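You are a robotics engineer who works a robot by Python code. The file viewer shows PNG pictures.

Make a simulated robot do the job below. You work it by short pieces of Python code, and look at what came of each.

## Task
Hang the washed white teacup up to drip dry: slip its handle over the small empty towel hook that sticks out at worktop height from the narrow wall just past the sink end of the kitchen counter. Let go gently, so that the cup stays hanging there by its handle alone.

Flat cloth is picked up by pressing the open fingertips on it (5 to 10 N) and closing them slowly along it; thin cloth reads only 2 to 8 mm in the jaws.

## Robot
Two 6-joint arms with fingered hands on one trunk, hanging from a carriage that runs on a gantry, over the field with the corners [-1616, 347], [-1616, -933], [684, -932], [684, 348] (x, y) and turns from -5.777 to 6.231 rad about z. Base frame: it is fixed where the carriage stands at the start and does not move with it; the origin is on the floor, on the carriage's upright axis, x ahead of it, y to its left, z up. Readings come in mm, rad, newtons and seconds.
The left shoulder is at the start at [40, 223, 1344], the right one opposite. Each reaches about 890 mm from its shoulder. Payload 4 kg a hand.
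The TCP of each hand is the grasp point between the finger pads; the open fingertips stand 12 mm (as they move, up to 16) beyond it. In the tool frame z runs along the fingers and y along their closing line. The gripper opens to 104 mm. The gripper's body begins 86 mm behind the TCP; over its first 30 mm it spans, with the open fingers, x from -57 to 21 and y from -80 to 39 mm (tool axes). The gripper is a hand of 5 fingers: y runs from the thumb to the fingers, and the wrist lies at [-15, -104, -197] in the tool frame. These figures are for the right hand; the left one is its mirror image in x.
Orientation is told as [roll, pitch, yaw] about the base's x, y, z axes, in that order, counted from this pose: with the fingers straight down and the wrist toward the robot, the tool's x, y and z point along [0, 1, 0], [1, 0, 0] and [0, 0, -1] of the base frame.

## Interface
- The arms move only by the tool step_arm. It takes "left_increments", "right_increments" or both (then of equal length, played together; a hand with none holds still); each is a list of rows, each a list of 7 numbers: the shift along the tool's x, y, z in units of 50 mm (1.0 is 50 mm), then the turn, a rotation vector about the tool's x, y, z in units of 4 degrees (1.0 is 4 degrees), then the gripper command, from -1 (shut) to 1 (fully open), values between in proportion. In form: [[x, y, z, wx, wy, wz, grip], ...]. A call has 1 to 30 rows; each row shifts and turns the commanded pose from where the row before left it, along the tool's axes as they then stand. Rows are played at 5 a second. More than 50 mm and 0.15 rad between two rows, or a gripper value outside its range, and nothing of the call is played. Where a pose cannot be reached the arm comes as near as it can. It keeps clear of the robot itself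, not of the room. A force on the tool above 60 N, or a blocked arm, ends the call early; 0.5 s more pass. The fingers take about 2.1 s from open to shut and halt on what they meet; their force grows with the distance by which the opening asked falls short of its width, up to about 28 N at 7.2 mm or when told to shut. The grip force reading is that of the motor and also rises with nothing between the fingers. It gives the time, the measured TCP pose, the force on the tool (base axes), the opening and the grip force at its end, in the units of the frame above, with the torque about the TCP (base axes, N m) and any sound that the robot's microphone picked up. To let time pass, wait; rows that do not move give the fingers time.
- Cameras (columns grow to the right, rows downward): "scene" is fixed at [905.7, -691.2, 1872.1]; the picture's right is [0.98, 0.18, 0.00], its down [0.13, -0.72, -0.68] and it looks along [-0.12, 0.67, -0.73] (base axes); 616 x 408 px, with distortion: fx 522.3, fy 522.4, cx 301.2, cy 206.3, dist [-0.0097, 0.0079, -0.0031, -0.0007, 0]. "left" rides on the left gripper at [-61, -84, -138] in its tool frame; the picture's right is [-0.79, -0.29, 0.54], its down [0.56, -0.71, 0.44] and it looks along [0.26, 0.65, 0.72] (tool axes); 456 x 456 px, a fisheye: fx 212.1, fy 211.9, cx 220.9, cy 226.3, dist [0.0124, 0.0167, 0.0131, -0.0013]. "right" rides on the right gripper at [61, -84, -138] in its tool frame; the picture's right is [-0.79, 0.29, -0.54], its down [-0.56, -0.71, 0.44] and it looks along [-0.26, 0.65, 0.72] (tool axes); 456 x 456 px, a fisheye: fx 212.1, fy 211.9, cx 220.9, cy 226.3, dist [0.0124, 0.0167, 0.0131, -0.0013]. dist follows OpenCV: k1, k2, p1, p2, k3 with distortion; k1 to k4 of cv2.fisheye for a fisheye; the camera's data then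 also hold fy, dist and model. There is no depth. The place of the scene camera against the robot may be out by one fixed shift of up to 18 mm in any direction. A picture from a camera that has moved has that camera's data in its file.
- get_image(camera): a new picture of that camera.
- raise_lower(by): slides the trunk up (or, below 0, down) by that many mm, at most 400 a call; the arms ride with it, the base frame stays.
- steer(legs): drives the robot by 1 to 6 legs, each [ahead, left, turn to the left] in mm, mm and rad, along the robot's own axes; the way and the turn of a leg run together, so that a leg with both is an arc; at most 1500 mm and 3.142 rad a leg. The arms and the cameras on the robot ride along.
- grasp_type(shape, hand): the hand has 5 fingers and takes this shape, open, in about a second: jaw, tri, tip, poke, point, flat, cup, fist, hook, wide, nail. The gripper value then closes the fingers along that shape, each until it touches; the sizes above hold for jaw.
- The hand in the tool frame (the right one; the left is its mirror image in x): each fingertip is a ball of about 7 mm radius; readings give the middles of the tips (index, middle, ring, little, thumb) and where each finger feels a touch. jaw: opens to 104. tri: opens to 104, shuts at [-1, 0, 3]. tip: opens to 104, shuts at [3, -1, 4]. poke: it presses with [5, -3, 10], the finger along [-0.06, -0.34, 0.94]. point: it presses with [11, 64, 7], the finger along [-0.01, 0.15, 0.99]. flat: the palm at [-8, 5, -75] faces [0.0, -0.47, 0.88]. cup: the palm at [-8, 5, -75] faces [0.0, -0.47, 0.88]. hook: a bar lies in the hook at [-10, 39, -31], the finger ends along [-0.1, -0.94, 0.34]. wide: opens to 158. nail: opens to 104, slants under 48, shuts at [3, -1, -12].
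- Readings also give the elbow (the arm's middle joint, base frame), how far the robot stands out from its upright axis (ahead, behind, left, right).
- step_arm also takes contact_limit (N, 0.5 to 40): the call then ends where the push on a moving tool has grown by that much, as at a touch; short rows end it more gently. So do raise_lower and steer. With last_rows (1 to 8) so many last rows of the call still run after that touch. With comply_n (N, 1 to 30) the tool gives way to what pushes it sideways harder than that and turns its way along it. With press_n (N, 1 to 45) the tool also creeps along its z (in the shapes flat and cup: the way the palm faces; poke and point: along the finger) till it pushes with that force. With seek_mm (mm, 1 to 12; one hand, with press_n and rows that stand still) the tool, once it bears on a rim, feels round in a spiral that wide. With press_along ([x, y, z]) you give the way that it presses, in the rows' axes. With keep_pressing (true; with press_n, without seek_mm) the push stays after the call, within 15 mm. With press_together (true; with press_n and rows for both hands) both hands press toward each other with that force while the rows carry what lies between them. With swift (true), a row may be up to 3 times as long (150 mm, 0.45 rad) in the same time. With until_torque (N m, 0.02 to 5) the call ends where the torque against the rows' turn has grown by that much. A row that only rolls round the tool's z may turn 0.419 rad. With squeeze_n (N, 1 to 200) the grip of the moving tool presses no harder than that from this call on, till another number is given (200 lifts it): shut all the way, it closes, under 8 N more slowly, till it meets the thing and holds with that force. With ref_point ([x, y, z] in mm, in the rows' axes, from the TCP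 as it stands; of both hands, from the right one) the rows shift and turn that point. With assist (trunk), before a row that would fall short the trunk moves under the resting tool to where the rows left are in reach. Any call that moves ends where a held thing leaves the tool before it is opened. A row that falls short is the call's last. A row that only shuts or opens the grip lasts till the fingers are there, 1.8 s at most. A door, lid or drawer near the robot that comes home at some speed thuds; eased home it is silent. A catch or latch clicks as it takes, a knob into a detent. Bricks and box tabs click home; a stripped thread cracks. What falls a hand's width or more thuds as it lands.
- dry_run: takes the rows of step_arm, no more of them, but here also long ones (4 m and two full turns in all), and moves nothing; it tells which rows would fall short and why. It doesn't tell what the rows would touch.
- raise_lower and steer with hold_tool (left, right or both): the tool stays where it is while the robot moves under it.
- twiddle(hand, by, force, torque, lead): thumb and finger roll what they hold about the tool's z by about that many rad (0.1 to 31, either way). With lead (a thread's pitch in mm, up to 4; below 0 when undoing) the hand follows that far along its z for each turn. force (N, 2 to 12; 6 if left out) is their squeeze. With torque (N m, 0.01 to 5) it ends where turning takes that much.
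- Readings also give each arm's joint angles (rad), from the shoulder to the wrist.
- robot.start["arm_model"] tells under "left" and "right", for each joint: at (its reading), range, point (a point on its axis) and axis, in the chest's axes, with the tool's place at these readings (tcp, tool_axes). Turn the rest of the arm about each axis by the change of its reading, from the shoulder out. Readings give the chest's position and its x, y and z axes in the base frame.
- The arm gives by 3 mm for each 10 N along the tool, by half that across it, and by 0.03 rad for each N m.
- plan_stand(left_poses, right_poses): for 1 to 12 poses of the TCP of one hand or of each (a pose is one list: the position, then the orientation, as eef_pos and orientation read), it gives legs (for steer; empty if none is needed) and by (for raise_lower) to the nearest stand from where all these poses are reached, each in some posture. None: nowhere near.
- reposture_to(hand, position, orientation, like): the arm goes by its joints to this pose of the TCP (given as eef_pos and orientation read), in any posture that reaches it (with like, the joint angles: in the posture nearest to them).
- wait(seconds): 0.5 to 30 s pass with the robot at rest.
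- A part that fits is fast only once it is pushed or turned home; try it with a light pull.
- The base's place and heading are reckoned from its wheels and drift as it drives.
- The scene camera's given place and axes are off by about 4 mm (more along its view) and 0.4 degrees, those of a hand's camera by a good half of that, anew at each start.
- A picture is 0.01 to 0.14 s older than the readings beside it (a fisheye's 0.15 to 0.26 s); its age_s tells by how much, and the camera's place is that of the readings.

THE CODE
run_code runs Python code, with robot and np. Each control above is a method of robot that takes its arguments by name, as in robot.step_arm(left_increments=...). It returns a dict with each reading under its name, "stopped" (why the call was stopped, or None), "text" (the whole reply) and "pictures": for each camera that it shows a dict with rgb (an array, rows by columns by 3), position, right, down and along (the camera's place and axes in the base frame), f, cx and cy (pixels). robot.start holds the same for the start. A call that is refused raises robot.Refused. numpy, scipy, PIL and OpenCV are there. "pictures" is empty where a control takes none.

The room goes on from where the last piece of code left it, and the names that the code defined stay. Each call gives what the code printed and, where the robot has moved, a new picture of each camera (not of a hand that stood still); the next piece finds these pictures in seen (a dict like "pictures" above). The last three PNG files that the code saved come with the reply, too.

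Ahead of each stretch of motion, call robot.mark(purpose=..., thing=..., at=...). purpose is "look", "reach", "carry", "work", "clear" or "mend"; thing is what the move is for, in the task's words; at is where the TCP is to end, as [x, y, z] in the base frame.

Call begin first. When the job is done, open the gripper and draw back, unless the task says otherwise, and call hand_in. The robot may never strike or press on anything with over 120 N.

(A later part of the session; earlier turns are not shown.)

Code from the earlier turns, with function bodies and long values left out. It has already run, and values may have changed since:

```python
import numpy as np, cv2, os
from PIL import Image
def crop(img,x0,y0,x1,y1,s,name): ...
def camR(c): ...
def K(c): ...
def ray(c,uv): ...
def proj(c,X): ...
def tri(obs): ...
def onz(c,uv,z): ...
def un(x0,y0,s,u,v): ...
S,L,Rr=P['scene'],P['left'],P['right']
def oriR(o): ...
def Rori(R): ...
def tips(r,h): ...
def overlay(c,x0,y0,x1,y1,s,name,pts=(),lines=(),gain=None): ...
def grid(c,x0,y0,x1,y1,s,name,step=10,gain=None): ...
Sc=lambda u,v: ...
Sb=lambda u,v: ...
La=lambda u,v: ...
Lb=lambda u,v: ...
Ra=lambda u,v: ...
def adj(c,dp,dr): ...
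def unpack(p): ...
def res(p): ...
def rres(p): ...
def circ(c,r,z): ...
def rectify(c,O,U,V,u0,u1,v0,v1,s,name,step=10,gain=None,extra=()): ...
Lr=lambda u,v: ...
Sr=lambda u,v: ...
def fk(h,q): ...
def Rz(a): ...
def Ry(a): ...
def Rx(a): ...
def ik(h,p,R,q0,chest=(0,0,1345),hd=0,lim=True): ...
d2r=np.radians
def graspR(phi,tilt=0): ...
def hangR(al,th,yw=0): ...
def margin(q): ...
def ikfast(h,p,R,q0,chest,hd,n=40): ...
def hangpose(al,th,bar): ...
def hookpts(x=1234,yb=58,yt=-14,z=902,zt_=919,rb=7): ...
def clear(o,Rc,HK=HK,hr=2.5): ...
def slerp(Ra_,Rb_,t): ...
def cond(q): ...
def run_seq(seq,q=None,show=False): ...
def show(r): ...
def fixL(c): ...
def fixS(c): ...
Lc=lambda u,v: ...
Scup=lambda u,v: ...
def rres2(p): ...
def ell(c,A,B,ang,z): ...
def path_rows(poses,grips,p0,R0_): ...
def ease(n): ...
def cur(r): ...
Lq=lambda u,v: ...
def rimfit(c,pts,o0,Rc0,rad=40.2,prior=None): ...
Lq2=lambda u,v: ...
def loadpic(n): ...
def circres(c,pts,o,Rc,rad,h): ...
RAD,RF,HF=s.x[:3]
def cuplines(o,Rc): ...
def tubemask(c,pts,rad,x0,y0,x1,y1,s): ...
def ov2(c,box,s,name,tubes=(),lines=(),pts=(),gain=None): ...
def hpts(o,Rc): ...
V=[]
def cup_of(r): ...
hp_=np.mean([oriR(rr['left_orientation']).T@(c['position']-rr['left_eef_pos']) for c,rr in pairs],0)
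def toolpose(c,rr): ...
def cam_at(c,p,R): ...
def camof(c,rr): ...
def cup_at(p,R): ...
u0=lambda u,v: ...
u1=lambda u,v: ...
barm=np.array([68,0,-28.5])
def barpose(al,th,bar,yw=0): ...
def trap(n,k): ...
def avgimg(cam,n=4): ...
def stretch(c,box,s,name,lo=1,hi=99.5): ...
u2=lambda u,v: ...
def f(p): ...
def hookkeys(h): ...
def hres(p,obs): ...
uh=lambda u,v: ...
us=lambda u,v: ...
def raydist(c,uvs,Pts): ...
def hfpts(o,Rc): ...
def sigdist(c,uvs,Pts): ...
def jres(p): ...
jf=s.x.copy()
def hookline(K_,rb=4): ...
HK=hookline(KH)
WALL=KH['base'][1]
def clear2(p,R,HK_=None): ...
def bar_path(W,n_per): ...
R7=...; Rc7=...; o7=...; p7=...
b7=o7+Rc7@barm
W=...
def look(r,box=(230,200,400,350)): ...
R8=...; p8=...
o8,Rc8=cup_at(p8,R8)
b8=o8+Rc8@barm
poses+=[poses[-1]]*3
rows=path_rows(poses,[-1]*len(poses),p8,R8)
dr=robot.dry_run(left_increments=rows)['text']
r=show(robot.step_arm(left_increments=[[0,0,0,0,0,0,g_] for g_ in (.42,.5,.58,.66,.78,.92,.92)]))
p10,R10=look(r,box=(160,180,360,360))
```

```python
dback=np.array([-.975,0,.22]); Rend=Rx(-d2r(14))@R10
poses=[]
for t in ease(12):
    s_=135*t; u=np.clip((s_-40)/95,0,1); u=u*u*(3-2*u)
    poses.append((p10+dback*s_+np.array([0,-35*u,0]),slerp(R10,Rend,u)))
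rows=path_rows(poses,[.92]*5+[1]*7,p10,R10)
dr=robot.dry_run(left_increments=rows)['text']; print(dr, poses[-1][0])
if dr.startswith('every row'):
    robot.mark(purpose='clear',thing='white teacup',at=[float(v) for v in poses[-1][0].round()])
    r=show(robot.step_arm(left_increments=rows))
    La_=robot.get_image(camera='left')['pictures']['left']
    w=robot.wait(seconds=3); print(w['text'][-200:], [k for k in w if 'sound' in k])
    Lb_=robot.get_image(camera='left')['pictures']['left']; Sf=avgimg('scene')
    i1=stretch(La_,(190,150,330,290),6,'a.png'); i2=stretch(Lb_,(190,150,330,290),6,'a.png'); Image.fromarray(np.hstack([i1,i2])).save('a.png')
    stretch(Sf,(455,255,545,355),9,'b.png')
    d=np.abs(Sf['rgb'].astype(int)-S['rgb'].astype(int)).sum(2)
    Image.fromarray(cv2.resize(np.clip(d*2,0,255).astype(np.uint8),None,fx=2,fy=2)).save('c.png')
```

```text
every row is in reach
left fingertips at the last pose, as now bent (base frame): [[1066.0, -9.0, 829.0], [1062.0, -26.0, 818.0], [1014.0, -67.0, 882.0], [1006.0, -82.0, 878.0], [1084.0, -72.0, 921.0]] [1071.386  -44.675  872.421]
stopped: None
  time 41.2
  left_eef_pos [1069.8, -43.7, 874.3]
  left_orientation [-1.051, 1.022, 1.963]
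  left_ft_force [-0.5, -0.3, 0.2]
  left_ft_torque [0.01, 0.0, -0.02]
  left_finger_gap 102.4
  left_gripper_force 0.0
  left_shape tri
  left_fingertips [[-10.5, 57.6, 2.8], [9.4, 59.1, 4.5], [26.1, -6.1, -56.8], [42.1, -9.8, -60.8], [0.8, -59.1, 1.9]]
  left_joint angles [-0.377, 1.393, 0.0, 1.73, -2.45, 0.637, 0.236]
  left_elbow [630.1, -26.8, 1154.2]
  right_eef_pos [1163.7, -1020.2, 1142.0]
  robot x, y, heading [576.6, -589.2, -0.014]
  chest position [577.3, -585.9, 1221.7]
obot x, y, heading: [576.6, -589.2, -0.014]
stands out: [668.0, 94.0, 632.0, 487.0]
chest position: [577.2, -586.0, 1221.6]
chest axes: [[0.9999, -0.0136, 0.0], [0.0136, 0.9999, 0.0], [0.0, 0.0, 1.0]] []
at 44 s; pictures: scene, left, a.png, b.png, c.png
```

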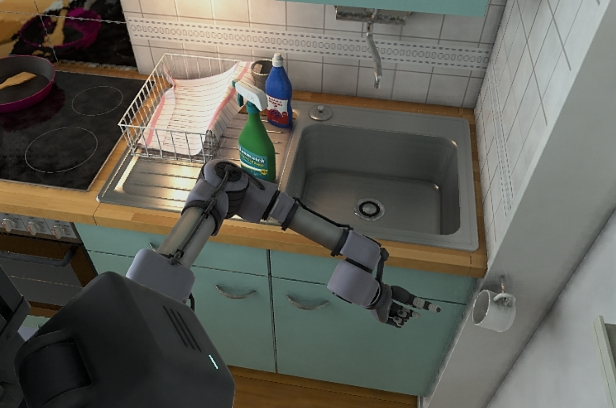

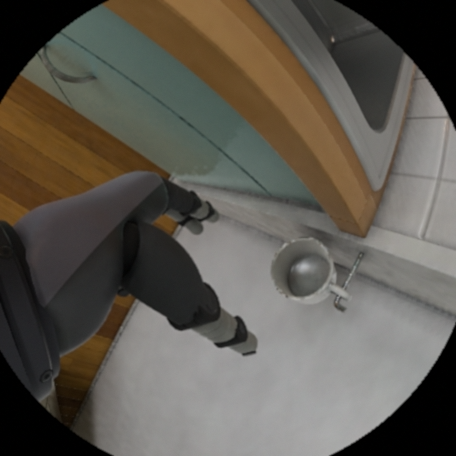

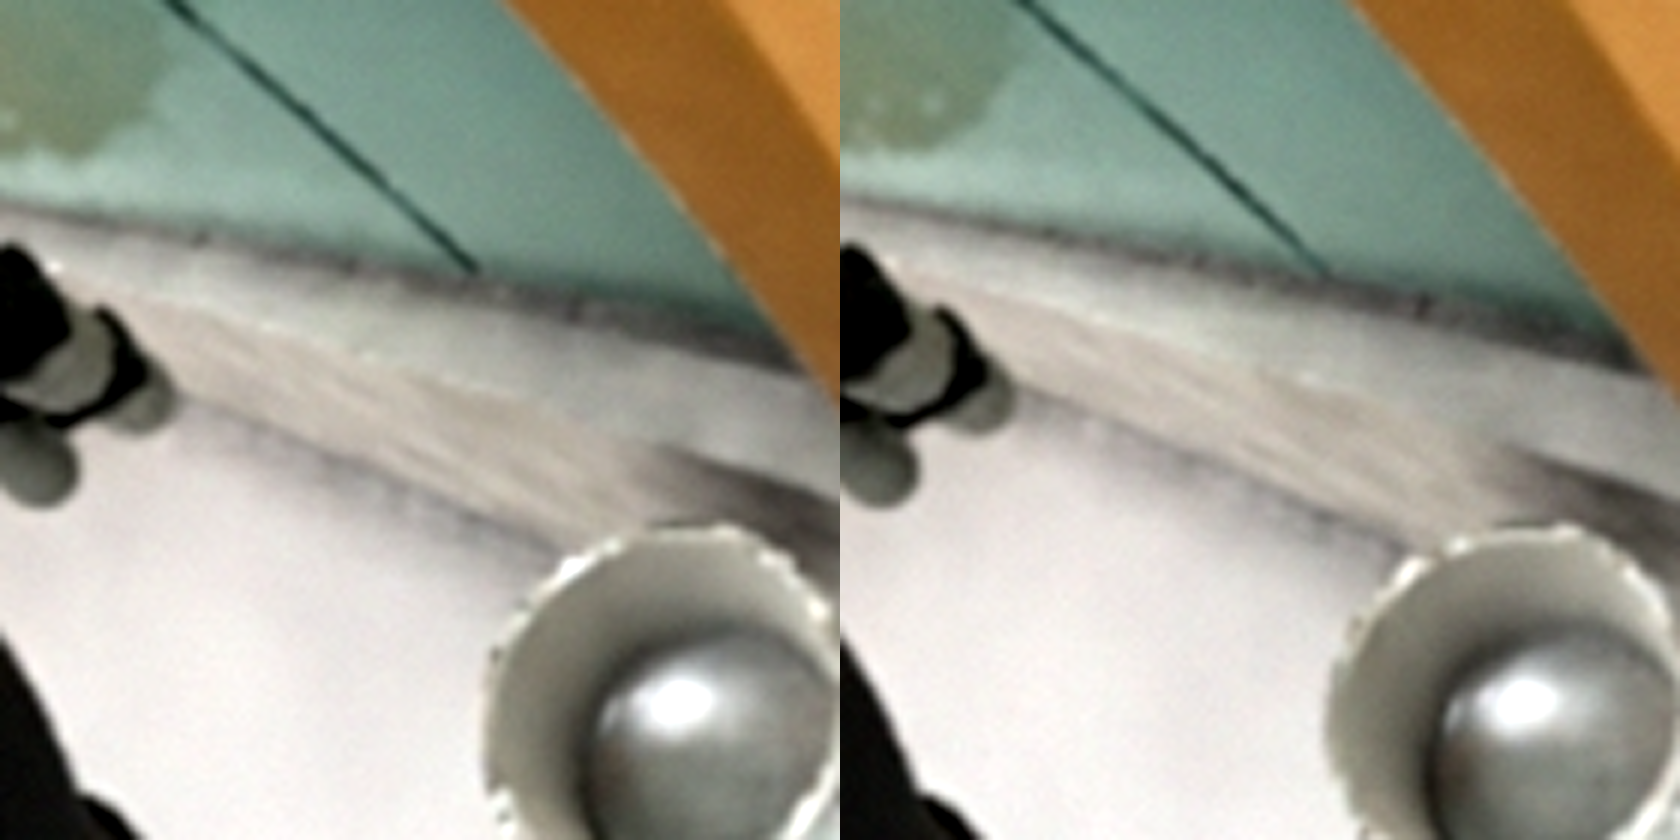

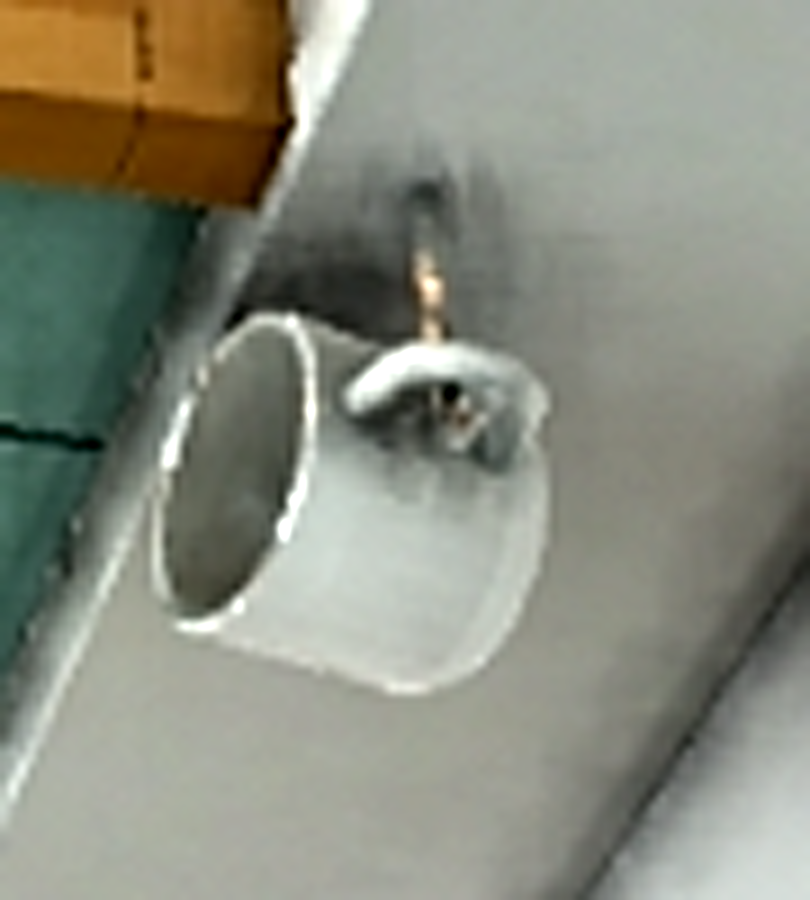

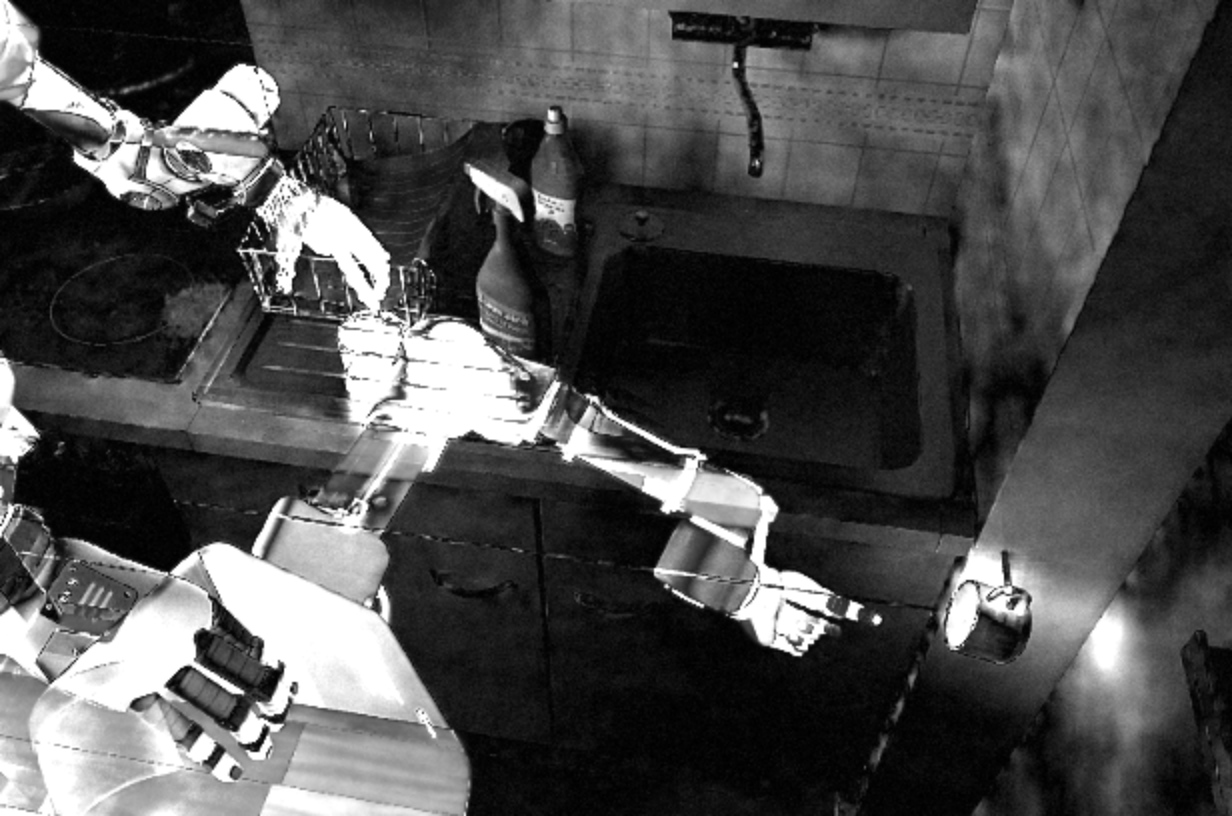

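```python
ims=[]
for i in range(3):
    c=robot.get_image(camera='left')['pictures']['left']; ims.append(stretch(c,(260,225,375,320),5,'a.png'))
    if i<2: w=robot.wait(seconds=1.15)
Image.fromarray(np.hstack(ims)).save('a.png')
cf=camof(c,w)
uf=lambda u,v:un(190,150,6,u,v)
of,Rf,s=rimfit(cf,[uf(u-840,v) for u,v in [(1335,740),(1345,665),(1385,595),(1450,548),(1540,528),(1610,550),(1660,600),(1345,810)]],o8+[2,3,-5],hangR(10,0),rad=RAD,prior=.05)
print(of,Rf[:,2],'gap to wall',WALL-of[1]-42,'hand to rim',np.linalg.norm(tips(w,'left')-of,axis=1).round())
```

```text
[1187.011   -5.299  854.901] [-0.985 -0.047  0.166] gap to wall 16.150964169395188 hand to rim [127. 133. 188. 198. 142.]
at 46 s; pictures: scene, a.png
```

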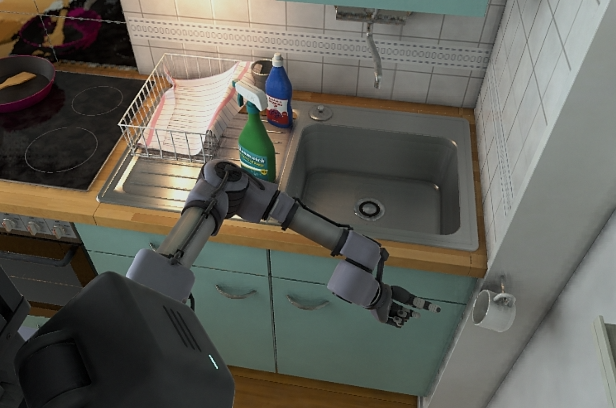

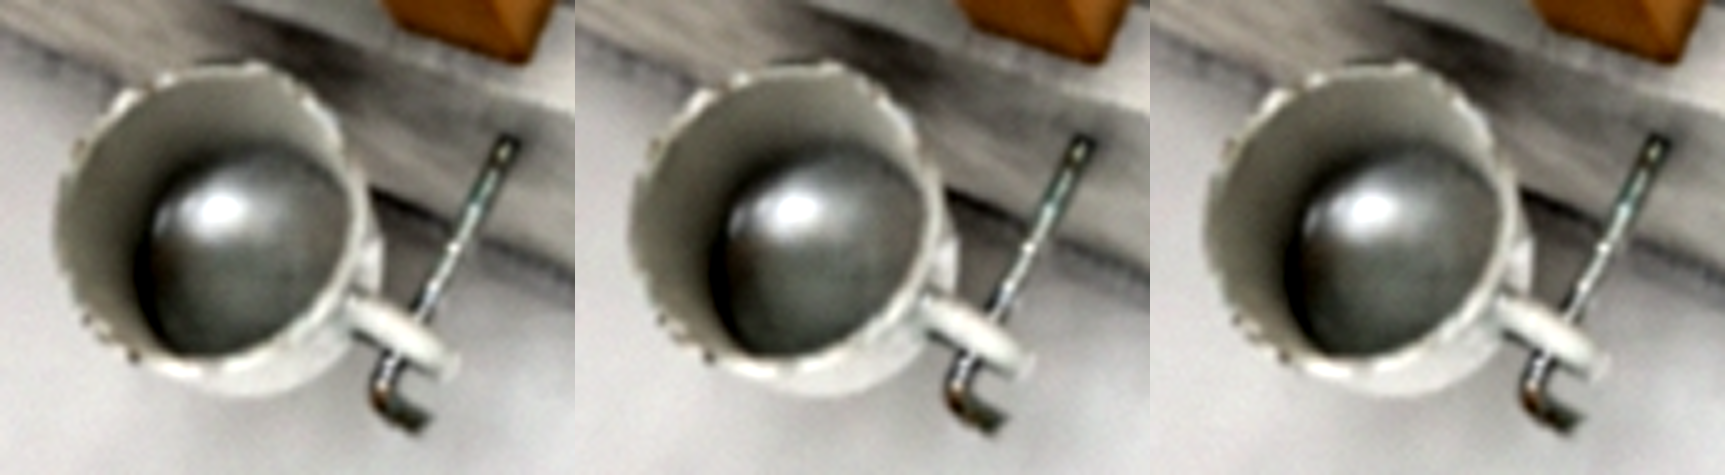

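Request:
hand_in()

```text
Handed in.
```

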